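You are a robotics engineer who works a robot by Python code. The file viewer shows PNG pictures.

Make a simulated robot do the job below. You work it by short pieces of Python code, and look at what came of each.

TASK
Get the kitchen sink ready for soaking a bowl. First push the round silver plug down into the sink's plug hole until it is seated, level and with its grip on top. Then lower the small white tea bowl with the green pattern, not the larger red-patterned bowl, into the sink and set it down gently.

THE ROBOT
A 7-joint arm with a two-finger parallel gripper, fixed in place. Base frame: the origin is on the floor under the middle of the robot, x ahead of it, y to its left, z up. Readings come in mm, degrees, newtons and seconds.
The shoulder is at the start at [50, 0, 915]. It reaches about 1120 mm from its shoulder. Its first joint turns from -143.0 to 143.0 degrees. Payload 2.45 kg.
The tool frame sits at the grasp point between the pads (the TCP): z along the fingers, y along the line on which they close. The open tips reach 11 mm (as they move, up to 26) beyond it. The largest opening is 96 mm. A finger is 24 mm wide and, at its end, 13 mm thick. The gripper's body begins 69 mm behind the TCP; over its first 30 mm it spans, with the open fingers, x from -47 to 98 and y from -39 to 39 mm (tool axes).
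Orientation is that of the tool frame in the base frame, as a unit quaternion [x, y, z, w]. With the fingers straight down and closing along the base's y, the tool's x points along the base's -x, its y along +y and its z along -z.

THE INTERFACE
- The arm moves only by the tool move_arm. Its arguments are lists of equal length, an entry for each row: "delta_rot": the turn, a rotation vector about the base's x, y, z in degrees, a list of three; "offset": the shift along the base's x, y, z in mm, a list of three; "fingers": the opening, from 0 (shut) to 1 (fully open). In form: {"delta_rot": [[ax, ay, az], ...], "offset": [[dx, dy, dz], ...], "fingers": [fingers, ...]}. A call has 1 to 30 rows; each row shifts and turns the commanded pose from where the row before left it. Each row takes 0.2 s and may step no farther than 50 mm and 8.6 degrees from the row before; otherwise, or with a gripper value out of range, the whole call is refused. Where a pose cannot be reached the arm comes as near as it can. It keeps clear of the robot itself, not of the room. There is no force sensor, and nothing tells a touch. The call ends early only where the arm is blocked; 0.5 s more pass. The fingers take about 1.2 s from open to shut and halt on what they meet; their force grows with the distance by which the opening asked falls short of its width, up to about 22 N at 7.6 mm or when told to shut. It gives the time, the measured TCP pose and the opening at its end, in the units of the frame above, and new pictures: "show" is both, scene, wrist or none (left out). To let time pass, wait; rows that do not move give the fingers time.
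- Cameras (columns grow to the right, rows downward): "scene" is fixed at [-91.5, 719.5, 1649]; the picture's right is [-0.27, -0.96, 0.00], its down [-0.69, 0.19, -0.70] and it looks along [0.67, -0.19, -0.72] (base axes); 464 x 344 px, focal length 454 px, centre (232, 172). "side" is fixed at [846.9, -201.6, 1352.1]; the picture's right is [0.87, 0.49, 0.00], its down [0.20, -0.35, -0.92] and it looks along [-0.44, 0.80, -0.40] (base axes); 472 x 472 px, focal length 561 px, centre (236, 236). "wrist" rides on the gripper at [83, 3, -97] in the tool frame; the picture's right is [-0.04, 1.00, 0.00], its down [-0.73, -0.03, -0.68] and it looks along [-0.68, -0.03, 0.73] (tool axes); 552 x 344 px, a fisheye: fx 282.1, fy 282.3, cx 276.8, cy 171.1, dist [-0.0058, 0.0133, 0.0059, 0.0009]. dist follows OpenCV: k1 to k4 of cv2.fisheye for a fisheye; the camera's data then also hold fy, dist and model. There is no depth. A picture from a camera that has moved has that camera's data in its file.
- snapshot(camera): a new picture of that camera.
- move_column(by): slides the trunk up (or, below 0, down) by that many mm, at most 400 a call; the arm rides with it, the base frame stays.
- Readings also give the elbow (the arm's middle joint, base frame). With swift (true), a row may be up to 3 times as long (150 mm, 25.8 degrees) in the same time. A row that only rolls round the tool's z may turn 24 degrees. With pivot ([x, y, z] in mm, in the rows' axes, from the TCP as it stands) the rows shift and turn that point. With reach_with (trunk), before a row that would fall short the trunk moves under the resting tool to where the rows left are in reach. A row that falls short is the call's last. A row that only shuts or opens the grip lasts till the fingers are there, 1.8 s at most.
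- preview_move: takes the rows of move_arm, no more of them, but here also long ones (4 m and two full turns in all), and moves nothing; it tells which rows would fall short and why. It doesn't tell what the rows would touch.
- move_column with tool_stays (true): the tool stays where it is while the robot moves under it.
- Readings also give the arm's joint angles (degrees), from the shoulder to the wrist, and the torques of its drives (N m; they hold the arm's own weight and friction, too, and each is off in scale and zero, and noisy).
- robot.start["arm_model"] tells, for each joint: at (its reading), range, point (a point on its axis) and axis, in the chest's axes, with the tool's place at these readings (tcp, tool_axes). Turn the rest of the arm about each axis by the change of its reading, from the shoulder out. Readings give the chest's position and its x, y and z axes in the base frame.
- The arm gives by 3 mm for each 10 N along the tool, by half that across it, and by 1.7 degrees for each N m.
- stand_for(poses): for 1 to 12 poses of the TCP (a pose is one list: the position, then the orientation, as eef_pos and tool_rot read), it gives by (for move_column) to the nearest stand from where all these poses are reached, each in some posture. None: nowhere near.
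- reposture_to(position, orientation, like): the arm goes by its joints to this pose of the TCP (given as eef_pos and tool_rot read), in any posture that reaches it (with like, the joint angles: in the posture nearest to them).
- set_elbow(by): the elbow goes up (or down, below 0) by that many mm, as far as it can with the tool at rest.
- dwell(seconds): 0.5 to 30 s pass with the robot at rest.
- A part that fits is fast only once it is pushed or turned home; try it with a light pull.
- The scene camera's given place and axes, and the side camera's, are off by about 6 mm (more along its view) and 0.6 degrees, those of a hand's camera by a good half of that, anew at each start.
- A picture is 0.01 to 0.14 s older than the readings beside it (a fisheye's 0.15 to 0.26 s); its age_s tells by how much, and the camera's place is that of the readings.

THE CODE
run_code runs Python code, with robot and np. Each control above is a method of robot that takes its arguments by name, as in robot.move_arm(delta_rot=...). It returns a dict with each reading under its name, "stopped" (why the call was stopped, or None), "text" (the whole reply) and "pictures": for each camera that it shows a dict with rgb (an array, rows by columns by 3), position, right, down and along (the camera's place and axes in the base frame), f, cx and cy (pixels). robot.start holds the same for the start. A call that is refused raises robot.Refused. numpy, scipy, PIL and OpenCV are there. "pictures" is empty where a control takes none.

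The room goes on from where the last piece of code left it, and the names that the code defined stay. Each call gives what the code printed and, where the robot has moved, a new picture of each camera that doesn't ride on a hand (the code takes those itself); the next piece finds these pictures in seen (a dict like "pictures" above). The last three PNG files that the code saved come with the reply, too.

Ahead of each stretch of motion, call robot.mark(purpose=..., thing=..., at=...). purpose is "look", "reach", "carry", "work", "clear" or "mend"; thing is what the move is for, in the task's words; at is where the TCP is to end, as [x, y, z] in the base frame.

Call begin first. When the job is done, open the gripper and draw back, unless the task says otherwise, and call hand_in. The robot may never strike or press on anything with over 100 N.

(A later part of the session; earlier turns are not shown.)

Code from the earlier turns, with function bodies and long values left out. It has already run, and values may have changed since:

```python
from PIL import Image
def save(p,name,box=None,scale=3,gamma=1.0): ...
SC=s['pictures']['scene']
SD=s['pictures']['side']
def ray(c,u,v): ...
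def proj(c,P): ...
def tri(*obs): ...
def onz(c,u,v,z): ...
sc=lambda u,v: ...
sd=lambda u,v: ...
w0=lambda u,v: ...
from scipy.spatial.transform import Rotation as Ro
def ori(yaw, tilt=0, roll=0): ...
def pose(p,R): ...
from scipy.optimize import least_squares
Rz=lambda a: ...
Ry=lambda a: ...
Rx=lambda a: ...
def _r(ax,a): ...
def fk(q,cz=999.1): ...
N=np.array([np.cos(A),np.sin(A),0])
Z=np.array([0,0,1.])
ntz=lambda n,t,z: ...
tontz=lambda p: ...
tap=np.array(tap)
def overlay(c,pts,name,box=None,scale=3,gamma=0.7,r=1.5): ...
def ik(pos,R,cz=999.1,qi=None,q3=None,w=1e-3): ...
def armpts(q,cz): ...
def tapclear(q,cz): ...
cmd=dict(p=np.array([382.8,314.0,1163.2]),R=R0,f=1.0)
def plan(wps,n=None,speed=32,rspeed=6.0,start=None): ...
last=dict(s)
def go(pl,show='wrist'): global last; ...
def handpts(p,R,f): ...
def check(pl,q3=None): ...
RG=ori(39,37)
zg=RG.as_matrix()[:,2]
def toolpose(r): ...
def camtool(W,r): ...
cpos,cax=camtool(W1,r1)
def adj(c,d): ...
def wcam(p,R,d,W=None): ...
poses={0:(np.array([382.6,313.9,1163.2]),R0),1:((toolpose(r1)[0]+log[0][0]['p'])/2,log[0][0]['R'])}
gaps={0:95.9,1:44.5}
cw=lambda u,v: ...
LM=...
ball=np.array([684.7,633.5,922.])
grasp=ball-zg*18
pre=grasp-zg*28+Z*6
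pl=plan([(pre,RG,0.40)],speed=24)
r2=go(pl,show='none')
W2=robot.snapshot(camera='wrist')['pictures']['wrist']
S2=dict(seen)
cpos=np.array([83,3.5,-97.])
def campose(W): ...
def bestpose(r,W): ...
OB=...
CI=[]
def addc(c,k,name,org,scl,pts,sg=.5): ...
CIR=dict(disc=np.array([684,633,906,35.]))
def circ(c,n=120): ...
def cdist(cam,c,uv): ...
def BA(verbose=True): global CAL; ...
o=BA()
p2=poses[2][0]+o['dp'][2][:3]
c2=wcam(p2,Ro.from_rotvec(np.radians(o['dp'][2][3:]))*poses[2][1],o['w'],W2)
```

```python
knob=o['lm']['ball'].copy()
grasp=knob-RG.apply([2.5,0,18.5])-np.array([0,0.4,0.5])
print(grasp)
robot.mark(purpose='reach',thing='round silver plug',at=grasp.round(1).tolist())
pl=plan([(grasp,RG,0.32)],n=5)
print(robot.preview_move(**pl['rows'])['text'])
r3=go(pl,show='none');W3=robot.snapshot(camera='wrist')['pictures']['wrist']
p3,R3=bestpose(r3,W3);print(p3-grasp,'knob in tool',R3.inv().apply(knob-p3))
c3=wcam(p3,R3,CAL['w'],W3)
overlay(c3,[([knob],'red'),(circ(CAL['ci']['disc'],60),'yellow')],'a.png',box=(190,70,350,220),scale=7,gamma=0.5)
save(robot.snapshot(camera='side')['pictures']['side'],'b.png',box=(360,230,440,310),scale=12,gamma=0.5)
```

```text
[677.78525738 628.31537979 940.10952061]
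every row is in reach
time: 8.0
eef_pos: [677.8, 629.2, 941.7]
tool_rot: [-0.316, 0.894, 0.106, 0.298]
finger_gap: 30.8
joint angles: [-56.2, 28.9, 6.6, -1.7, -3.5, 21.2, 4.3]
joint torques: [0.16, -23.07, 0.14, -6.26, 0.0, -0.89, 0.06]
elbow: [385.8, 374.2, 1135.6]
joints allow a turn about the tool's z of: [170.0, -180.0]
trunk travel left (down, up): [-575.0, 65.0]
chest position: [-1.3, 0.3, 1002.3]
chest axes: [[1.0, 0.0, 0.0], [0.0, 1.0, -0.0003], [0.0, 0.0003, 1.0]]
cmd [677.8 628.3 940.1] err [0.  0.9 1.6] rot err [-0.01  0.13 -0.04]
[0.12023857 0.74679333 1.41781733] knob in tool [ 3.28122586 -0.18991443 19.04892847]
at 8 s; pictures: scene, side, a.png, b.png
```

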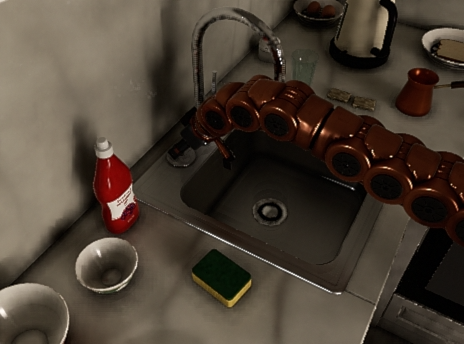

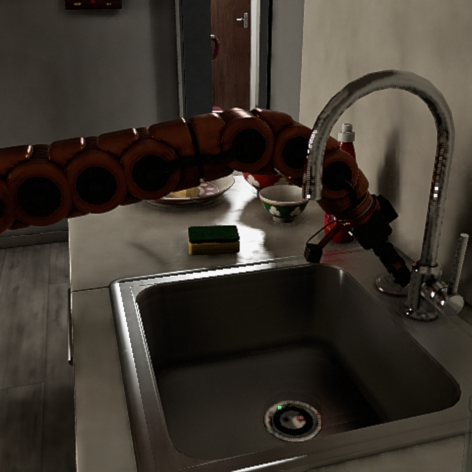

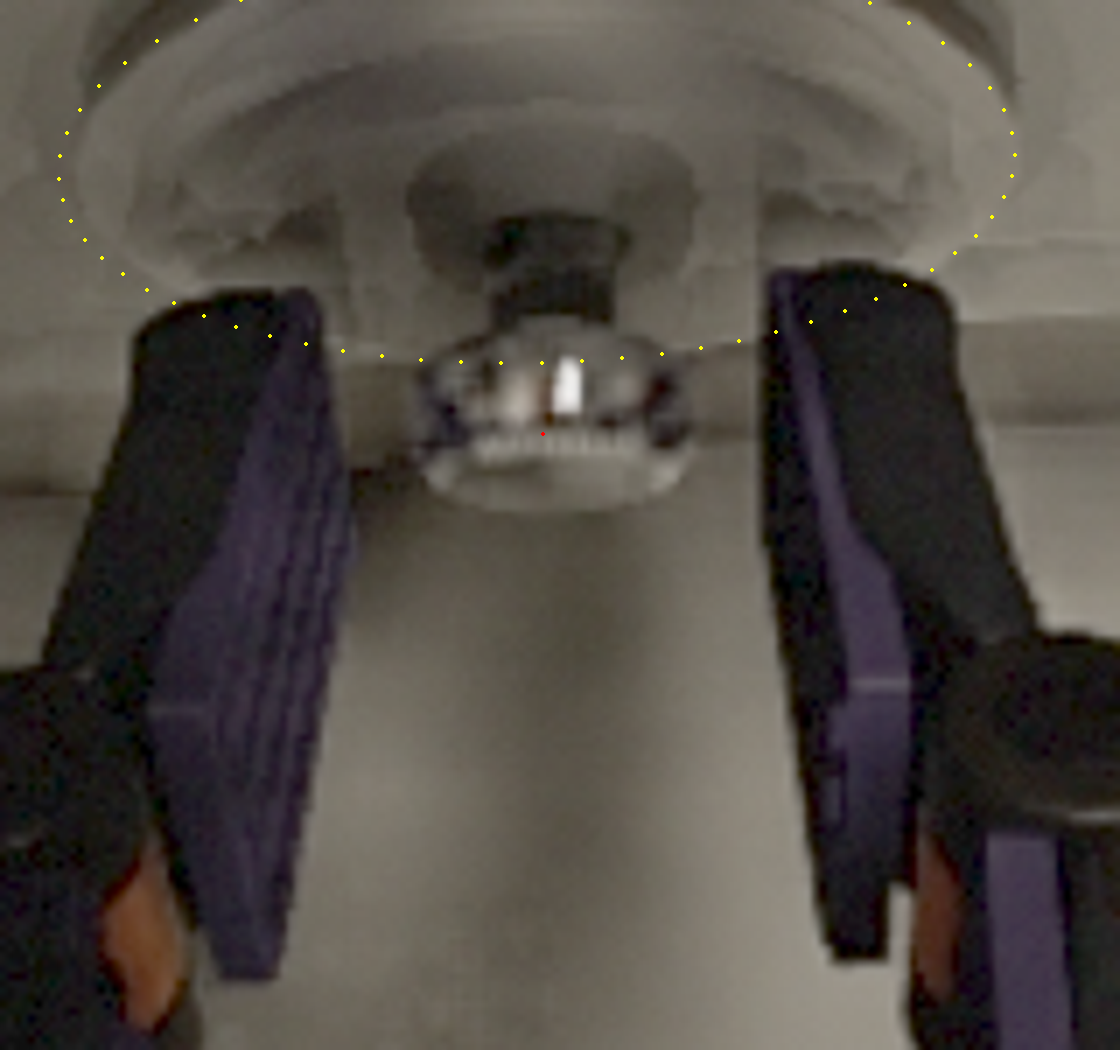

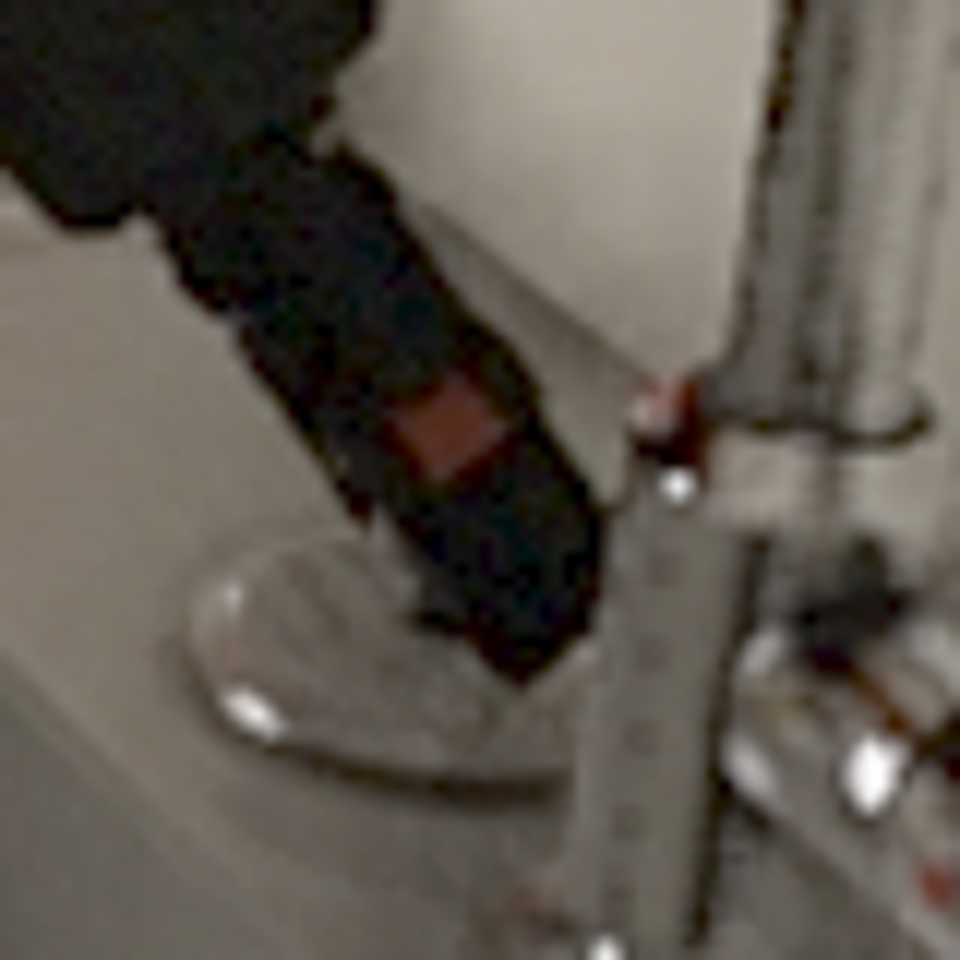

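```python
S3=dict(seen)
save(W3,'a.png',box=(190,45,350,155),scale=8,gamma=0.5)
save(S3['scene'],'c.png',box=(155,115,225,180),scale=14,gamma=0.5)
```

```text
at 8 s; pictures: a.png, c.png
```

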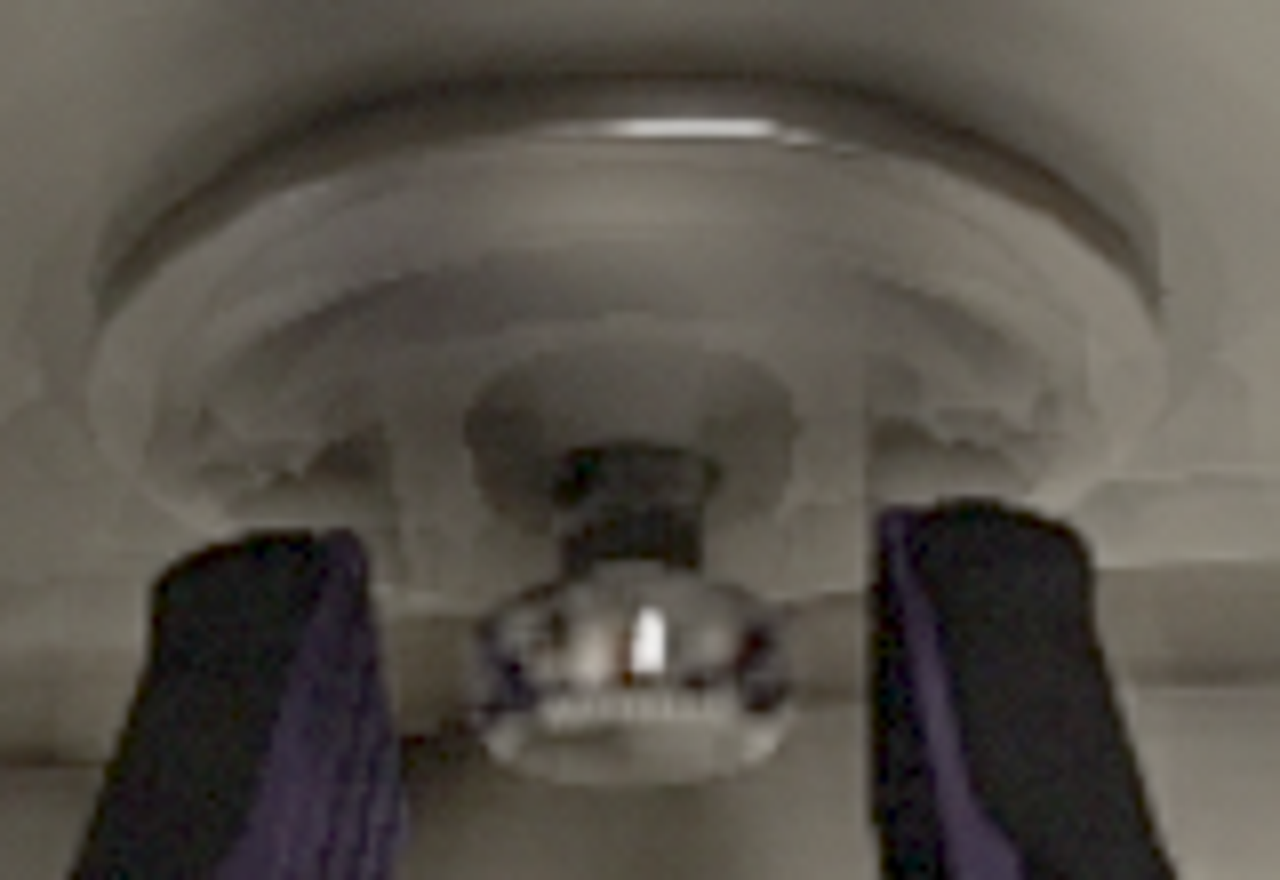

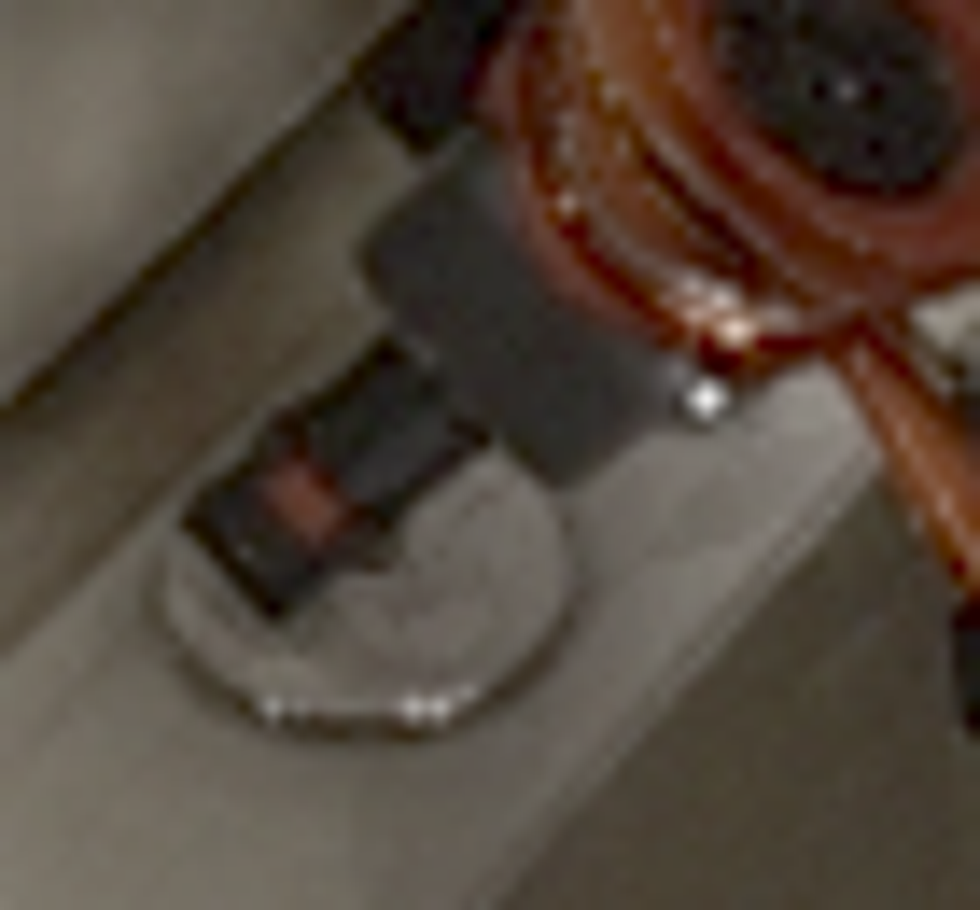

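```python
poses[3]=(p3,R3);gaps[3]=30.8
OB+=[('w',3,'ball',190+635/8,45+674/8,.4)]
addc('w',3,'disc',(190,45),8,[(87,395),(120,305),(200,232),(330,165),(500,125),(650,115),(850,140),(1030,205),(1140,300),(1166,375),(1130,460),(800,597),(450,614),(150,495)],1.)
for key,uv in {(1,-1,0):(320,293),(-1,-1,0):(357,545),(-1,-1,1):(276,978),(1,1,0):(767,274),(-1,1,0):(760,530),(1,1,1):(850,682),(-1,1,1):(832,958)}.items():OB.append(('w',3,('pad',)+key,190+uv[0]/7,70+uv[1]/7,0.8))
OB+=[('sd',3,('out',1,-1),360+520/12,230+688/12,.7),('sc',3,('out',-1,1),155+180/14,115+522/14,.7),('sc',3,('out',1,1),155+277/14,115+622/14,.7)]
o=BA()
for k in(2,3):print('knob in tool',(Ro.from_rotvec(np.radians(o['dp'][k][3:]))*poses[k][1]).inv().apply(o['lm']['ball']-poses[k][0]-o['dp'][k][:3]))
```

```text
sc [ 1.13  3.13  0.95 -0.12  0.32  0.41]
sd [-3.03 -3.66 -0.37 -0.07 -0.11 -0.23]
w [-1.39  3.    2.11 -0.51  0.08  0.07]
hw 11.42
pl 43.07
by 1.92
ty 0.47
{0: 10.3, 1: 24.9, 2: 25.2, 3: 26.0}
{'ball': [684.8, 634.9, 923.4], 'drain': [594.0, 433.3, 736.7], 'lever': [782.5, 526.0, 1055.6], 'btop': [529.7, 784.6, 1124.3], 'seam': [223.1, 368.5, 897.6], 'corner': [532.9, 55.8, 898.6]}
{'disc': [684.8, 634.9, 905.6, 34.5]}
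{0: [0.2, 0.0, 0.1, 0.1, -0.1, 0.0], 1: [-0.1, 0.5, 0.3, 0.0, -0.0, 0.0], 2: [-0.3, -0.1, -1.2, -0.1, 0.1, 0.0], 3: [0.2, -0.4, 0.3, -0.1, 0.0, 0.0]}
[('w', 0, ('pad', -1, 1, 0), [-0.2, 2.0]), ('sd', 0, ('out', -1, -1), [-1.8, -0.4]), ('w', 2, ('pad', 1, -1, 1), [1.3, -0.5])]
[ 1.1  0.6 -0.  -0.7 -1.4 -0.4  0.8  0.9  0.6 -0.2 -0.2 -0.8 -1.3 -0.5
  1.1 -0.  -0.4 -1.1 -1.5 -0.2  0.9 -0.2  0.7 -0.2 -1.5  0.5  0.1 -1.
 -0.1  0.1  0.2 -1.2 -1.  -0.   0.3 -0.6 -0.8  0.  -1.8 -1.2 -0.2  0.4
  0.8  0.4 -0.6 -0.9 -0.9 -0.1  0.6  1.2  0.3 -0.7 -0.9 -2.1  0.3]
knob in tool [ 2.69269025  0.16624315 50.51353673]
knob in tool [ 3.74251927  0.65376932 20.18626468]
at 8 s; pictures: none, as the robot has not moved
```

```python
pl=plan([(cmd['p']+RG.apply([0.3,0.4,1.3]),RG,0.0)],n=3)
pl['rows']['offset']+=[[0,0,0]]*2;pl['rows']['delta_rot']+=[[0,0,0]]*2;pl['rows']['fingers']+=[0,0]
r4=go(pl,show='none');W4=robot.snapshot(camera='wrist')['pictures']['wrist']
save(W4,'a.png',box=(190,45,350,200),scale=7,gamma=0.5)
```

```text
time: 9.6
eef_pos: [677.8, 629.6, 941.3]
tool_rot: [-0.316, 0.894, 0.105, 0.299]
finger_gap: 20.4
joint angles: [-56.1, 29.0, 6.5, -1.9, -3.5, 21.3, 4.4]
joint torques: [-0.19, -17.46, -0.47, -1.33, 0.07, 0.23, 0.03]
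elbow: [388.6, 375.6, 1134.5]
joints allow a turn about the tool's z of: [160.0, -180.0]
trunk travel left (down, up): [-575.0, 65.0]
chest position: [-1.4, 0.2, 1002.3]
chest axes: [[1.0, 0.0, 0.0001], [0.0, 1.0, -0.0002], [-0.0001, 0.0002, 1.0]]
cmd [678.  629.  938.9] err [-0.2  0.6  2.4] rot err [-0.08 -0.01 -0.09]
at 10 s; pictures: scene, side, a.png
```

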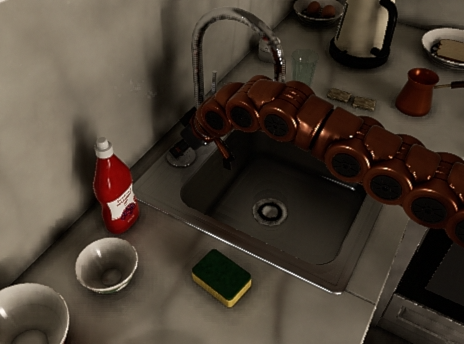

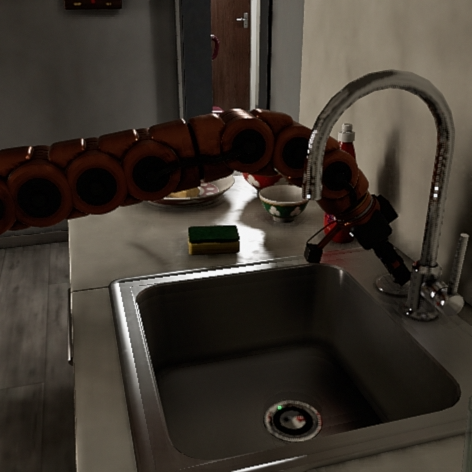

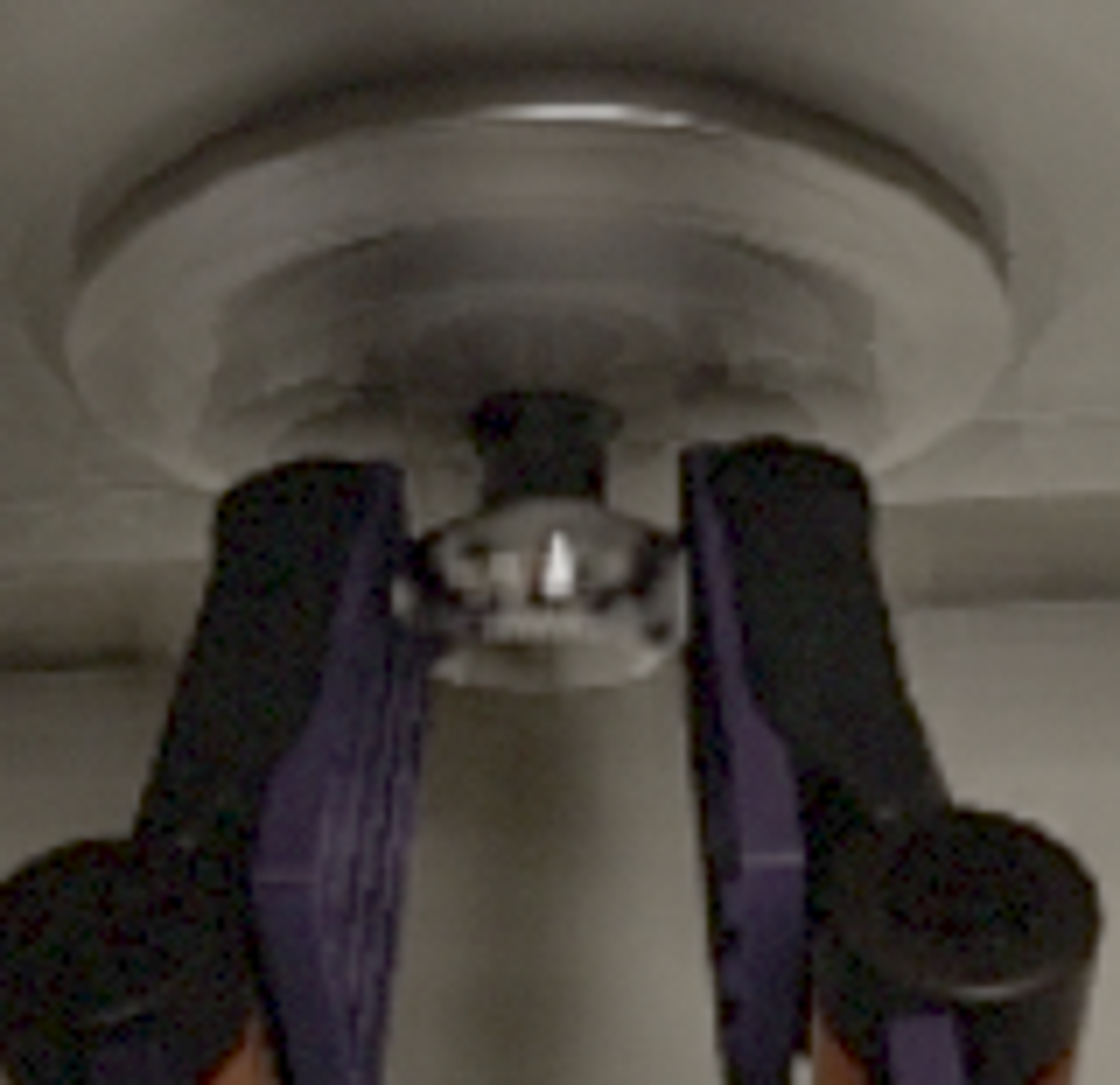

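```python
knob_t=np.array([3.6,0.,19.6])   # knob in the tool frame
drain=CAL['lm']['drain'].copy()
above=np.array([drain[0],drain[1],drain[2]+22+38])-RG.apply(knob_t)
def edgeclear(q,cz):
    X=armpts(q,cz);n=X@N;dn=np.maximum(0,np.maximum(415-n,n-515));return np.hypot(dn,np.maximum(0,X[:,2]-902)).min()-47
def check(pl,q3=None):
    q=np.array(last['joint angles']);cz=last['chest position'][2]
    for p,R,f in zip(pl['pp'],pl['rr'],pl['ff']):
        q,e=ik(p,R,cz,qi=q,q3=q3,w=0.02);H=handpts(p,R,f)
        print(tontz(p),q.round(0),'err',round(e,1),'arm-tap',round(tapclear(q,cz)),'hand-tap',round(np.linalg.norm(H[:,None]-tap[None],axis=2).min()-14),'edge',round(edgeclear(q,cz)),'low',round(H[:,2].min()))
    print('max step',np.linalg.norm(pl['rows']['offset'],axis=1).max().round(1),np.linalg.norm(pl['rows']['delta_rot'],axis=1).max().round(1),len(pl['ff'])-1)
    print(robot.preview_move(**pl['rows'])['text'])
print(tontz(cmd['p']),tontz(above))
pl=plan([(ntz(912,-26,962),RG,0),(ntz(860,-27,968),RG,0),(ntz(785,-40,932),RG,0),(ntz(735,-85,865),RG,0),(above,RG,0)],speed=24)
check(pl,q3=3)
```

```text
[924.4 -26.6 938.9] [ 718.5 -106.4  814.5]
[924.4 -26.6 938.9] [-51.  28.   3.  -0.  -5.  20.   7.] err 0.0 arm-tap 42 hand-tap 32 edge 184 low 910
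[923.5 -26.5 942.1] [-51.  28.   3.   0.  -5.  20.   7.] err 0.0 arm-tap 42 hand-tap 33 edge 187 low 913
[920.1 -26.3 951.6] [-51.  27.   3.   1.  -5.  19.   7.] err 0.0 arm-tap 42 hand-tap 34 edge 199 low 922
[912.5 -26.  961.8] [-51.  26.   3.   3.  -6.  19.   7.] err 0.0 arm-tap 42 hand-tap 36 edge 220 low 933
[895.7 -25.8 965.5] [-51.  23.   3.   6.  -7.  16.   9.] err 0.0 arm-tap 41 hand-tap 45 edge 252 low 936
[871.  -26.2 967.7] [-51.  21.   3.  10.  -9.  14.  10.] err 0.0 arm-tap 40 hand-tap 60 edge 277 low 939
[848.8 -27.8 966.9] [-51.  19.   3.  12. -11.  12.  12.] err 0.0 arm-tap 38 hand-tap 65 edge 259 low 938
[826.4 -29.  959.4] [-50.  18.   3.  15. -14.  10.  15.] err 0.0 arm-tap 37 hand-tap 61 edge 237 low 930
[805.3 -31.5 947.7] [-50.  17.   3.  17. -17.   8.  18.] err 0.0 arm-tap 42 hand-tap 52 edge 213 low 919
[788.2 -37.8 934.9] [-49.  16.   3.  19. -20.   6.  21.] err 0.0 arm-tap 47 hand-tap 50 edge 191 low 906
[775.2 -48.1 922.1] [-48.  16.   3.  20. -23.   5.  23.] err 0.0 arm-tap 51 hand-tap 53 edge 173 low 893
[762.3 -59.3 907.2] [-47.  16.   3.  21. -27.   4.  27.] err 0.0 arm-tap 59 hand-tap 64 edge 154 low 878
[750.1 -70.4 890.7] [-45.  16.   3.  22. -36.   2.  34.] err 0.0 arm-tap 71 hand-tap 81 edge 134 low 862
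[739.3 -80.7 873.3] [-44.  16.   3.  23. -58.   1.  56.] err 0.1 arm-tap 85 hand-tap 100 edge 115 low 844
[730.6 -89.7 855.3] [ -43.   16.    3.   24. -113.    1.  110.] err 0.3 arm-tap 100 hand-tap 120 edge 98 low 826
[724.5 -97.3 838.1] [ -42.   17.    3.   24. -154.    2.  150.] err 0.1 arm-tap 113 hand-tap 139 edge 82 low 809
[ 721.  -102.5  825.1] [ -41.   17.    3.   24. -164.    2.  160.] err 0.7 arm-tap 122 hand-tap 153 edge 72 low 796
[ 719.1 -105.5  817.2] [ -41.   17.    3.   24. -164.    2.  160.] err 2.6 arm-tap 127 hand-tap 162 edge 67 low 788
[ 718.5 -106.4  814.5] [ -41.   17.    3.   24. -164.    2.  160.] err 3.2 arm-tap 129 hand-tap 165 edge 65 low 785
max step 24.8 0.0 18
every row is in reach
at 10 s; pictures: scene, side
```

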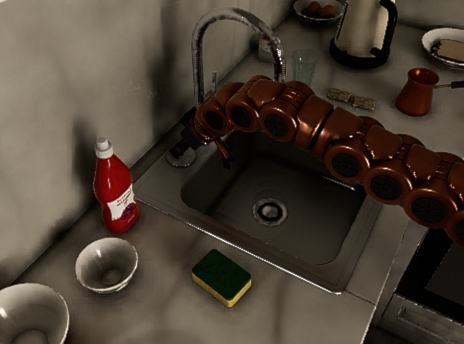

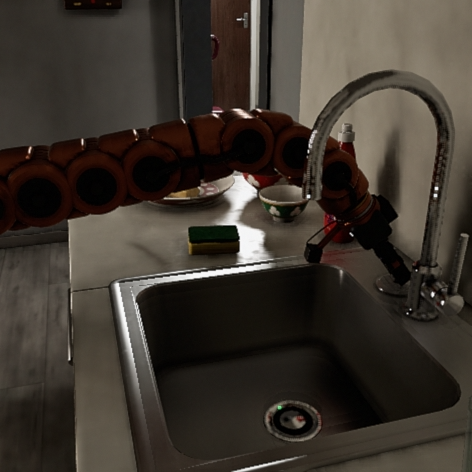

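```python
check(pl)
seat=above-[0,0,38]
for cz in(1065,1002,950,900,850,800,750):
    q,e=ik(seat,RG,cz,qi=np.array([-40,15,0,20,0,3,0.]),q3=0);print(cz,q.round(1),round(e,1),round(edgeclear(q,cz)))
```

```text
[924.4 -26.6 938.9] [-57.  29.   7.  -2.  -3.  21.   4.] err 0.0 arm-tap 44 hand-tap 32 edge 169 low 910
[923.5 -26.5 942.1] [-57.  29.   7.  -2.  -3.  21.   4.] err 0.0 arm-tap 44 hand-tap 33 edge 172 low 913
[920.1 -26.3 951.6] [-59.  28.   8.  -1.  -4.  21.   3.] err 0.0 arm-tap 43 hand-tap 34 edge 181 low 922
[912.5 -26.  961.8] [-63.  27.  11.  -0.  -4.  21.   2.] err 0.0 arm-tap 43 hand-tap 36 edge 195 low 933
[895.7 -25.8 965.5] [-71.  26.  16.   1.  -6.  19.  -1.] err 0.0 arm-tap 43 hand-tap 45 edge 216 low 936
[871.  -26.2 967.7] [-81.  24.  23.   3. -11.  18.  -3.] err 0.0 arm-tap 41 hand-tap 60 edge 237 low 939
[848.8 -27.8 966.9] [-88.  23.  28.   4. -16.  17.  -4.] err 0.0 arm-tap 38 hand-tap 65 edge 250 low 938
[826.4 -29.  959.4] [-96.  21.  33.   4. -21.  17.  -6.] err 0.0 arm-tap 37 hand-tap 61 edge 237 low 930
[805.3 -31.5 947.7] [-100.   18.   36.    6.  -32.   15.   -2.] err 0.0 arm-tap 41 hand-tap 52 edge 213 low 919
[788.2 -37.8 934.9] [-95.  15.  36.  10. -50.  12.  10.] err 0.0 arm-tap 47 hand-tap 50 edge 191 low 906
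[775.2 -48.1 922.1] [-91.  14.  36.  12. -61.  11.  19.] err 0.0 arm-tap 51 hand-tap 53 edge 173 low 893
[762.3 -59.3 907.2] [-86.  13.  36.  15. -71.  10.  27.] err 0.0 arm-tap 59 hand-tap 64 edge 154 low 878
[750.1 -70.4 890.7] [-82.  13.  36.  16. -80.   9.  34.] err 0.0 arm-tap 71 hand-tap 81 edge 134 low 862
[739.3 -80.7 873.3] [-79.  13.  36.  18. -88.   8.  41.] err 0.0 arm-tap 85 hand-tap 100 edge 115 low 844
[730.6 -89.7 855.3] [-76.  14.  36.  19. -94.   8.  47.] err 0.0 arm-tap 100 hand-tap 120 edge 98 low 826
[724.5 -97.3 838.1] [ -74.   14.   36.   20. -100.    7.   52.] err 0.0 arm-tap 113 hand-tap 139 edge 82 low 809
[ 721.  -102.5  825.1] [ -73.   15.   36.   20. -104.    6.   56.] err 0.0 arm-tap 123 hand-tap 153 edge 72 low 796
[ 719.1 -105.5  817.2] [ -72.   15.   36.   20. -106.    6.   58.] err 0.0 arm-tap 130 hand-tap 162 edge 65 low 788
[ 718.5 -106.4  814.5] [ -72.   15.   36.   20. -107.    6.   59.] err 0.0 arm-tap 132 hand-tap 165 edge 63 low 785
max step 24.8 0.0 18
every row is in reach
1065 [-38.4  21.8   0.   23.6  -1.3  -5.6   0.7] 0.0 41
1002 [-38.4  19.    0.   24.4  -1.8  -3.8   1.3] 0.0 41
950 [-38.4  16.8   0.   24.7  -3.4  -2.    2.9] 0.0 41
900 [-3.840e+01  1.500e+01 -0.000e+00  2.460e+01  1.068e+02  1.000e-01
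 -1.073e+02] 0.0 41
850 [-38.4  13.3   0.   24.1   3.2   2.2  -3.6] 0.0 40
800 [-38.4  11.9   0.   23.3   1.5   4.7  -2. ] 0.0 39
750 [-38.4  10.7   0.   22.2   1.    7.3  -1.4] 0.0 39
at 10 s; pictures: scene, side
```

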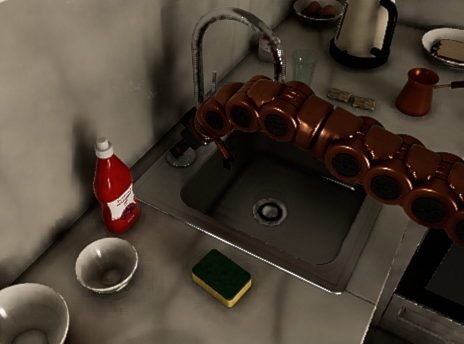

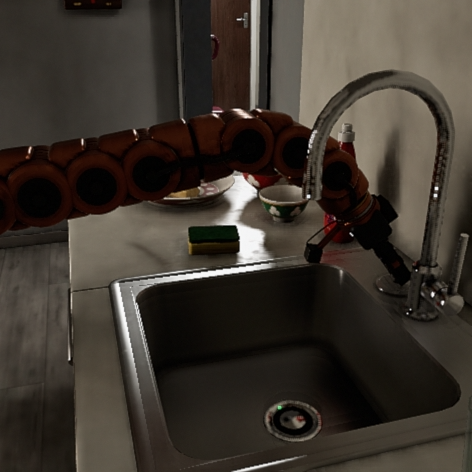

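```python
above=np.array([drain[0],drain[1],drain[2]+22+28])-RG.apply(knob_t)
robot.mark(purpose='carry',thing='round silver plug',at=(above-[0,0,28]).round(1).tolist())
pl=plan([(ntz(912,-26,962),RG,0),(ntz(860,-27,968),RG,0),(ntz(785,-40,932),RG,0),(ntz(735,-85,865),RG,0),(above,RG,0)],speed=21)
print(robot.preview_move(**pl['rows'])['text'],len(pl['ff']))
r5=go(pl,show='none');W5=robot.snapshot(camera='wrist')['pictures']['wrist']
save(W5,'a.png',box=(150,0,400,180),scale=5,gamma=0.5)
```

```text
every row is in reach 22
time: 14.1
eef_pos: [587.1, 427.2, 804.6]
tool_rot: [-0.317, 0.894, 0.105, 0.298]
finger_gap: 20.4
joint angles: [-33.0, 17.8, -6.8, 24.4, -22.2, -3.0, 30.9]
joint torques: [0.2, -19.74, 1.64, -4.62, 0.13, -0.94, 0.02]
elbow: [372.6, 273.7, 1204.9]
joints allow a turn about the tool's z of: [290.0, -290.0]
trunk travel left (down, up): [-575.0, 65.0]
chest position: [-1.2, 0.3, 1002.3]
chest axes: [[1.0, 0.0, -0.0001], [0.0, 1.0, -0.0003], [0.0001, 0.0003, 1.0]]
cmd [587.1 427.7 804.5] err [-0.  -0.5  0.1] rot err [-0.15  0.08  0.02]
at 14 s; pictures: scene, side, a.png
```

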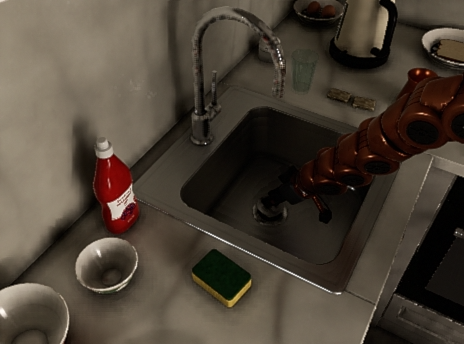

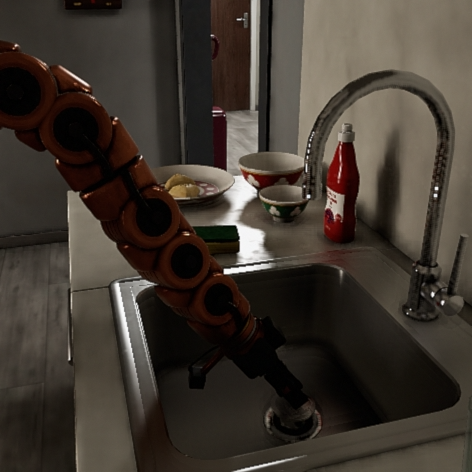

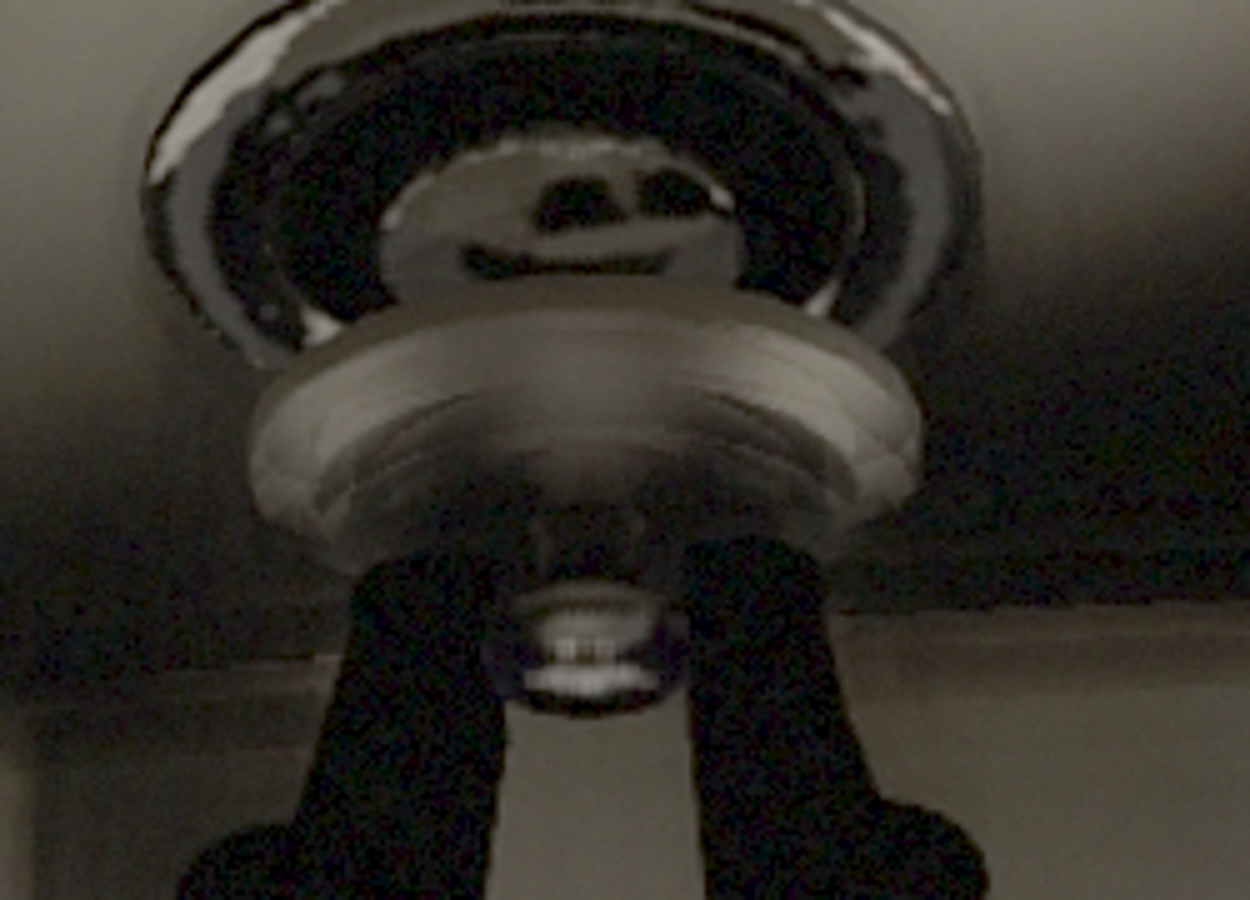

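```python
def avg(cam,n=6):
    ps=[robot.snapshot(camera=cam)['pictures'][cam] for i in range(n)];c=dict(ps[0]);c['rgb']=np.mean([p['rgb'] for p in ps],0);print(cam,np.std([p['rgb'].astype(float) for p in ps],0).mean().round(2));return c
def sv(c,name,box,scale,gamma=.5,gain=1.):
    a=(255*np.clip(gain*np.asarray(c['rgb'],float)/255.,0,1)**gamma).astype(np.uint8);im=Image.fromarray(a).crop(box);im.resize((int(im.width*scale),int(im.height*scale)),Image.BICUBIC).save(name)
W5=avg('wrist');SD5=avg('side');SC5=avg('scene')
p5,R5=bestpose(r5,W5)
sv(W5,'a.png',(170,0,360,130),7,.45,2)
sv(SD5,'b.png',(250,365,340,455),12,.5,2)
sv(SC5,'c.png',(240,175,310,240),15,.5,2)
```

```text
wrist 1.6
side 0.66
scene 0.66
at 14 s; pictures: a.png, b.png, c.png
```

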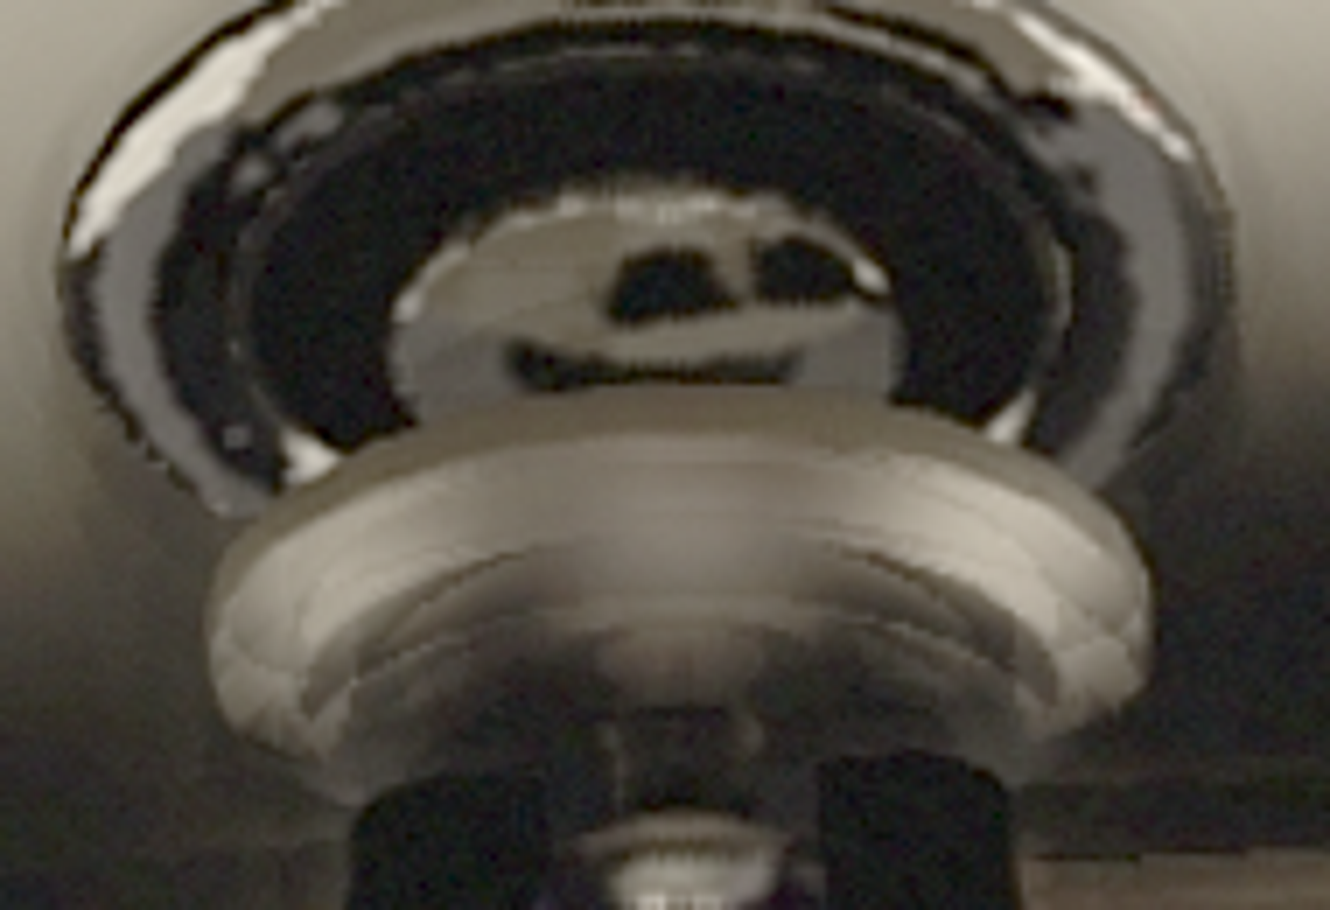

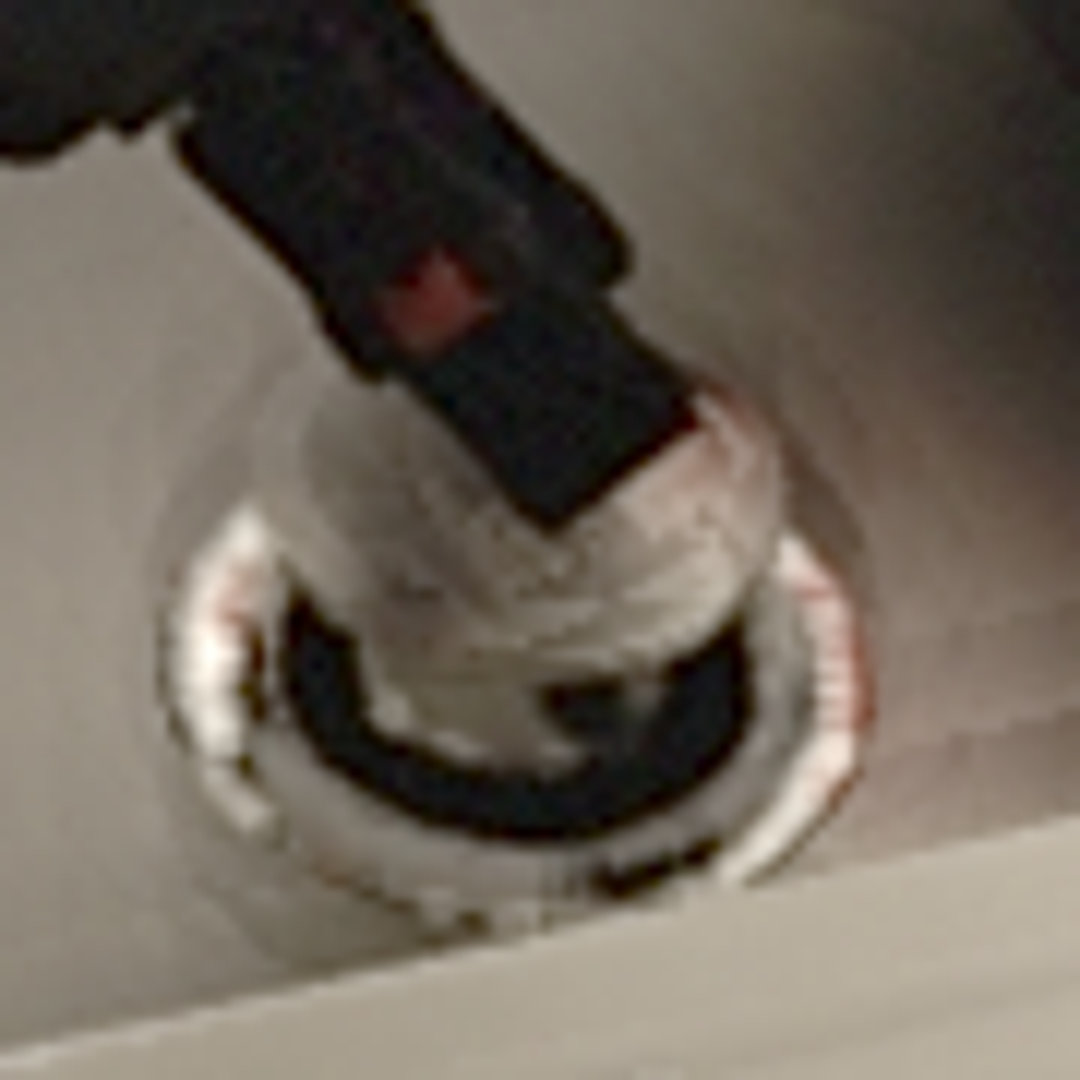

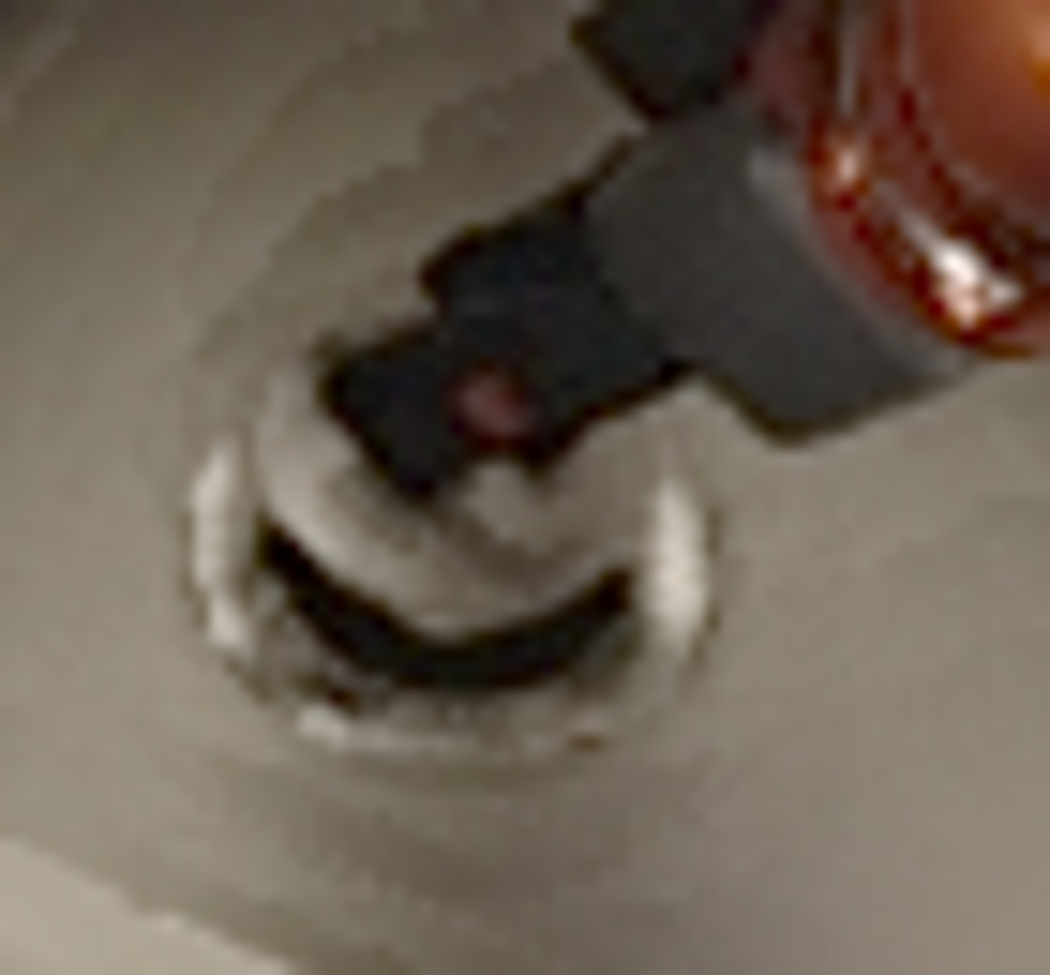

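```python
poses[5]=(p5,R5);gaps[5]=20.4
OB=[b for b in OB if b[2]!='drain'];LM.pop('drain',None)
OB+=[('sd',5,('out',1,-1),250+553/12,365+535/12,.7),('sd',5,('out',-1,-1),250+700/12,365+420/12,.7),('sc',5,('out',-1,1),240+320/15,175+390/15,.7),('sc',5,('out',1,1),240+420/15,175+503/15,.7)]
OB+=[('w',5,('pad',1,-1,0),190+402/7,45+468/7,.8),('w',5,('pad',1,1,0),190+682/7,45+452/7,.8)]
addc('w',5,'ro',(170,0),7,[(265,3),(160,80),(85,175),(58,280),(80,375),(140,455),(215,515),(1045,5),(1130,70),(1210,170),(1238,280),(1215,380),(1150,460)],1.)
addc('w',5,'rb',(170,0),7,[(245,320),(265,230),(340,150),(470,85),(650,55),(830,75),(950,135),(1030,220),(1052,300),(1030,385),(990,430),(270,400),(330,455)],1.)
addc('w',5,'ri',(170,0),7,[(388,345),(405,285),(460,230),(550,195),(650,183),(760,195),(850,245),(900,320),(895,390),(405,410)],1.)
addc('sd',0,'ro',(255,385),14,[(128,480),(170,360),(290,260),(470,210),(680,238),(850,340),(940,500),(900,640),(760,755),(560,795),(350,750),(190,640)],.7)
addc('sd',0,'rb',(255,385),14,[(258,480),(300,385),(400,325),(520,302),(660,335),(770,420),(808,520),(770,615),(670,680),(550,700),(400,660),(295,575)],.7)
addc('sd',0,'ri',(255,385),14,[(345,480),(400,385),(520,352),(630,385),(715,500),(660,585),(550,622),(410,585)],.7)
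addc('sc',0,'ro',(245,185),20,[(155,500),(210,370),(350,280),(510,258),(680,310),(800,420),(845,560),(800,680),(680,780),(510,815),(330,770),(200,660)],.7)
addc('sc',0,'rb',(245,185),20,[(250,520),(310,420),(420,365),(540,352),(670,420),(740,540),(700,650),(600,710),(480,710),(340,650)],.7)
addc('sc',0,'ri',(245,185),20,[(335,520),(400,425),(520,415),(620,445),(662,530),(620,630),(510,662),(400,610)],.7)
addc('w',0,'ro',(300,70),14,[(165,480),(215,335),(330,240),(470,208),(610,245),(720,360),(755,450),(715,570),(600,680),(440,728),(290,690),(200,600)],.8)
addc('w',0,'rb',(300,70),14,[(265,480),(320,350),(470,290),(590,320),(655,440),(620,550),(450,648),(320,595)],.8)
addc('w',0,'ri',(300,70),14,[(333,480),(380,395),(480,360),(570,395),(595,480),(540,560),(430,595),(355,555)],.8)
CIR.update(ro=np.array([594,433,736,45.]),rb=np.array([594,433,736,31.]),ri=np.array([594,433,736,20.]))
LM={k:CAL['lm'][k] for k in LM}
o=BA()
P5=poses[5][0]+o['dp'][5][:3];RR5=Ro.from_rotvec(np.radians(o['dp'][5][3:]))*poses[5][1];c5=wcam(P5,RR5,o['w'],W5)
dp=np.array([(215,650),(250,575),(340,510),(480,455),(680,428),(880,450),(1030,505),(1120,580),(1148,650),(1110,715),(260,740)])/7+[170,0]
f=least_squares(lambda x:cdist(c5,np.r_[x,34.5],dp),P5+[7,5,-36]);print('held disc',f.x.round(1),f.fun.round(1),'knob by grasp',(P5+RR5.apply(knob_t)).round(1))
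c5['rgb']=np.clip(W5['rgb']*2,0,255)
overlay(c5,[(circ(o['ci'][k],80),'red') for k in('ro','rb','ri')]+[(circ(np.r_[f.x,34.5],80),'yellow')],'a.png',box=(170,0,360,130),scale=7,gamma=.45)
```

```text
sc [ 0.1   6.76  0.61 -0.42  0.28  0.39]
sd [-2.04 -4.65 -0.04 -0.07 -0.06 -0.2 ]
w [-2.23  3.1   3.45 -0.45  0.    0.13]
hw 11.3
pl 42.5
by 1.64
ty 0.12
{0: 10.4, 1: 24.7, 2: 24.9, 3: 25.7, 5: 25.2}
{'ball': [684.9, 634.7, 923.6], 'lever': [782.9, 526.4, 1055.3], 'btop': [530.1, 785.2, 1123.8], 'seam': [223.0, 367.5, 898.1], 'corner': [527.7, 61.5, 908.1]}
{'disc': [684.9, 634.7, 905.9, 34.2], 'ro': [594.4, 431.3, 739.8, 45.3], 'rb': [594.2, 431.2, 738.9, 31.2], 'ri': [594.5, 431.1, 740.6, 20.4]}
{0: [0.2, -0.1, 0.5, 0.0, -0.2, -0.0], 1: [-0.2, 0.4, 0.1, 0.0, 0.0, 0.0], 2: [-0.3, -0.2, -1.5, -0.1, 0.1, 0.0], 3: [0.2, -0.6, 0.3, -0.1, 0.0, 0.0], 5: [0.0, 0.5, -0.1, -0.0, 0.0, 0.0]}
[('w', 0, ('pad', -1, 1, 0), [0.3, 1.9]), ('sd', 0, ('out', 1, -1), [1.4, -0.2]), ('sd', 0, ('out', -1, -1), [-1.6, -0.5]), ('sc', 0, ('pad', 1, -1, 0), [-1.3, 0.3]), ('w', 2, ('pad', 1, -1, 1), [1.3, -0.5]), ('sc', 5, ('out', 1, 1), [-1.8, -0.7]), ('w', 5, ('pad', 1, -1, 0), [-1.7, 0.0]), ('w', 5, ('pad', 1, 1, 0), [1.3, 0.5])]
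[ 1.3  0.7  0.1 -0.7 -1.4 -0.4  0.8  1.   0.7 -0.2 -0.2 -0.8 -1.3 -0.5
  1.2 -0.1 -0.4 -1.1 -1.6 -0.2  0.8 -0.3  0.6 -0.4 -1.7  0.3  0.2 -0.9
 -0.1 -0.1 -0.2 -1.6 -1.2 -0.2 -0.1 -0.6 -0.7  0.1 -2.2 -1.6 -0.6  0.6
  0.9  0.4 -0.6 -0.8 -0.9 -0.1  0.7  1.3  0.5 -0.6 -0.9 -2.1  0.3 -0.8
 -0.4 -0.3 -0.   0.2  0.2 -0.4 -0.5  0.2  0.4  0.1 -0.8 -1.1  0.  -0.1
 -0.2 -0.4 -0.8 -1.3 -0.5  0.2  0.3 -0.8 -1.  -1.  -0.9  0.8  0.5 -0.3
 -0.2 -0.2 -0.5  0.8  1.4 -0.4 -0.9  0.8  1.1  0.5 -0.4 -0.6 -0.1  0.2
  0.9  0.2 -0.3 -0.1  0.   1.2  1.1  0.8 -0.1  0.   0.4  0.4  0.5  0.3
  0.1  0.9  1.5 -0.1 -0.2 -0.6  0.   0.1  0.2 -0.5 -0.7  0.2 -0.1 -0.2
 -0.4  0.1  0.7  0.9  1.   0.3 -0.2 -0.2  0.  -0.8  0.2  0.5 -0.1  0.6
  0.5  0.5  0.5  1.1  1.1 -0.9 -0.3  0.7 -0.2  0.1 -0.7 -0.8  0.2  0.
 -0.3 -0.3 -0.   0.8  1.2 -0.2  0.3  0.4 -0.1  0.1  0.4  0.8  0.1 -0.
 -0.3  0.5  0.8 -0.   0.9  0.4  0.2 -0.2 -0.6 -0.2  0.4 -0.1  0. ]
held disc [598.4 436.6 766.6] [-0.   0.1  0.3 -0.3 -0.6 -0.1  0.5  0.7 -0.6 -0.   0.1] knob by grasp [594.6 433.8 786.6]
at 14 s; pictures: a.png
```

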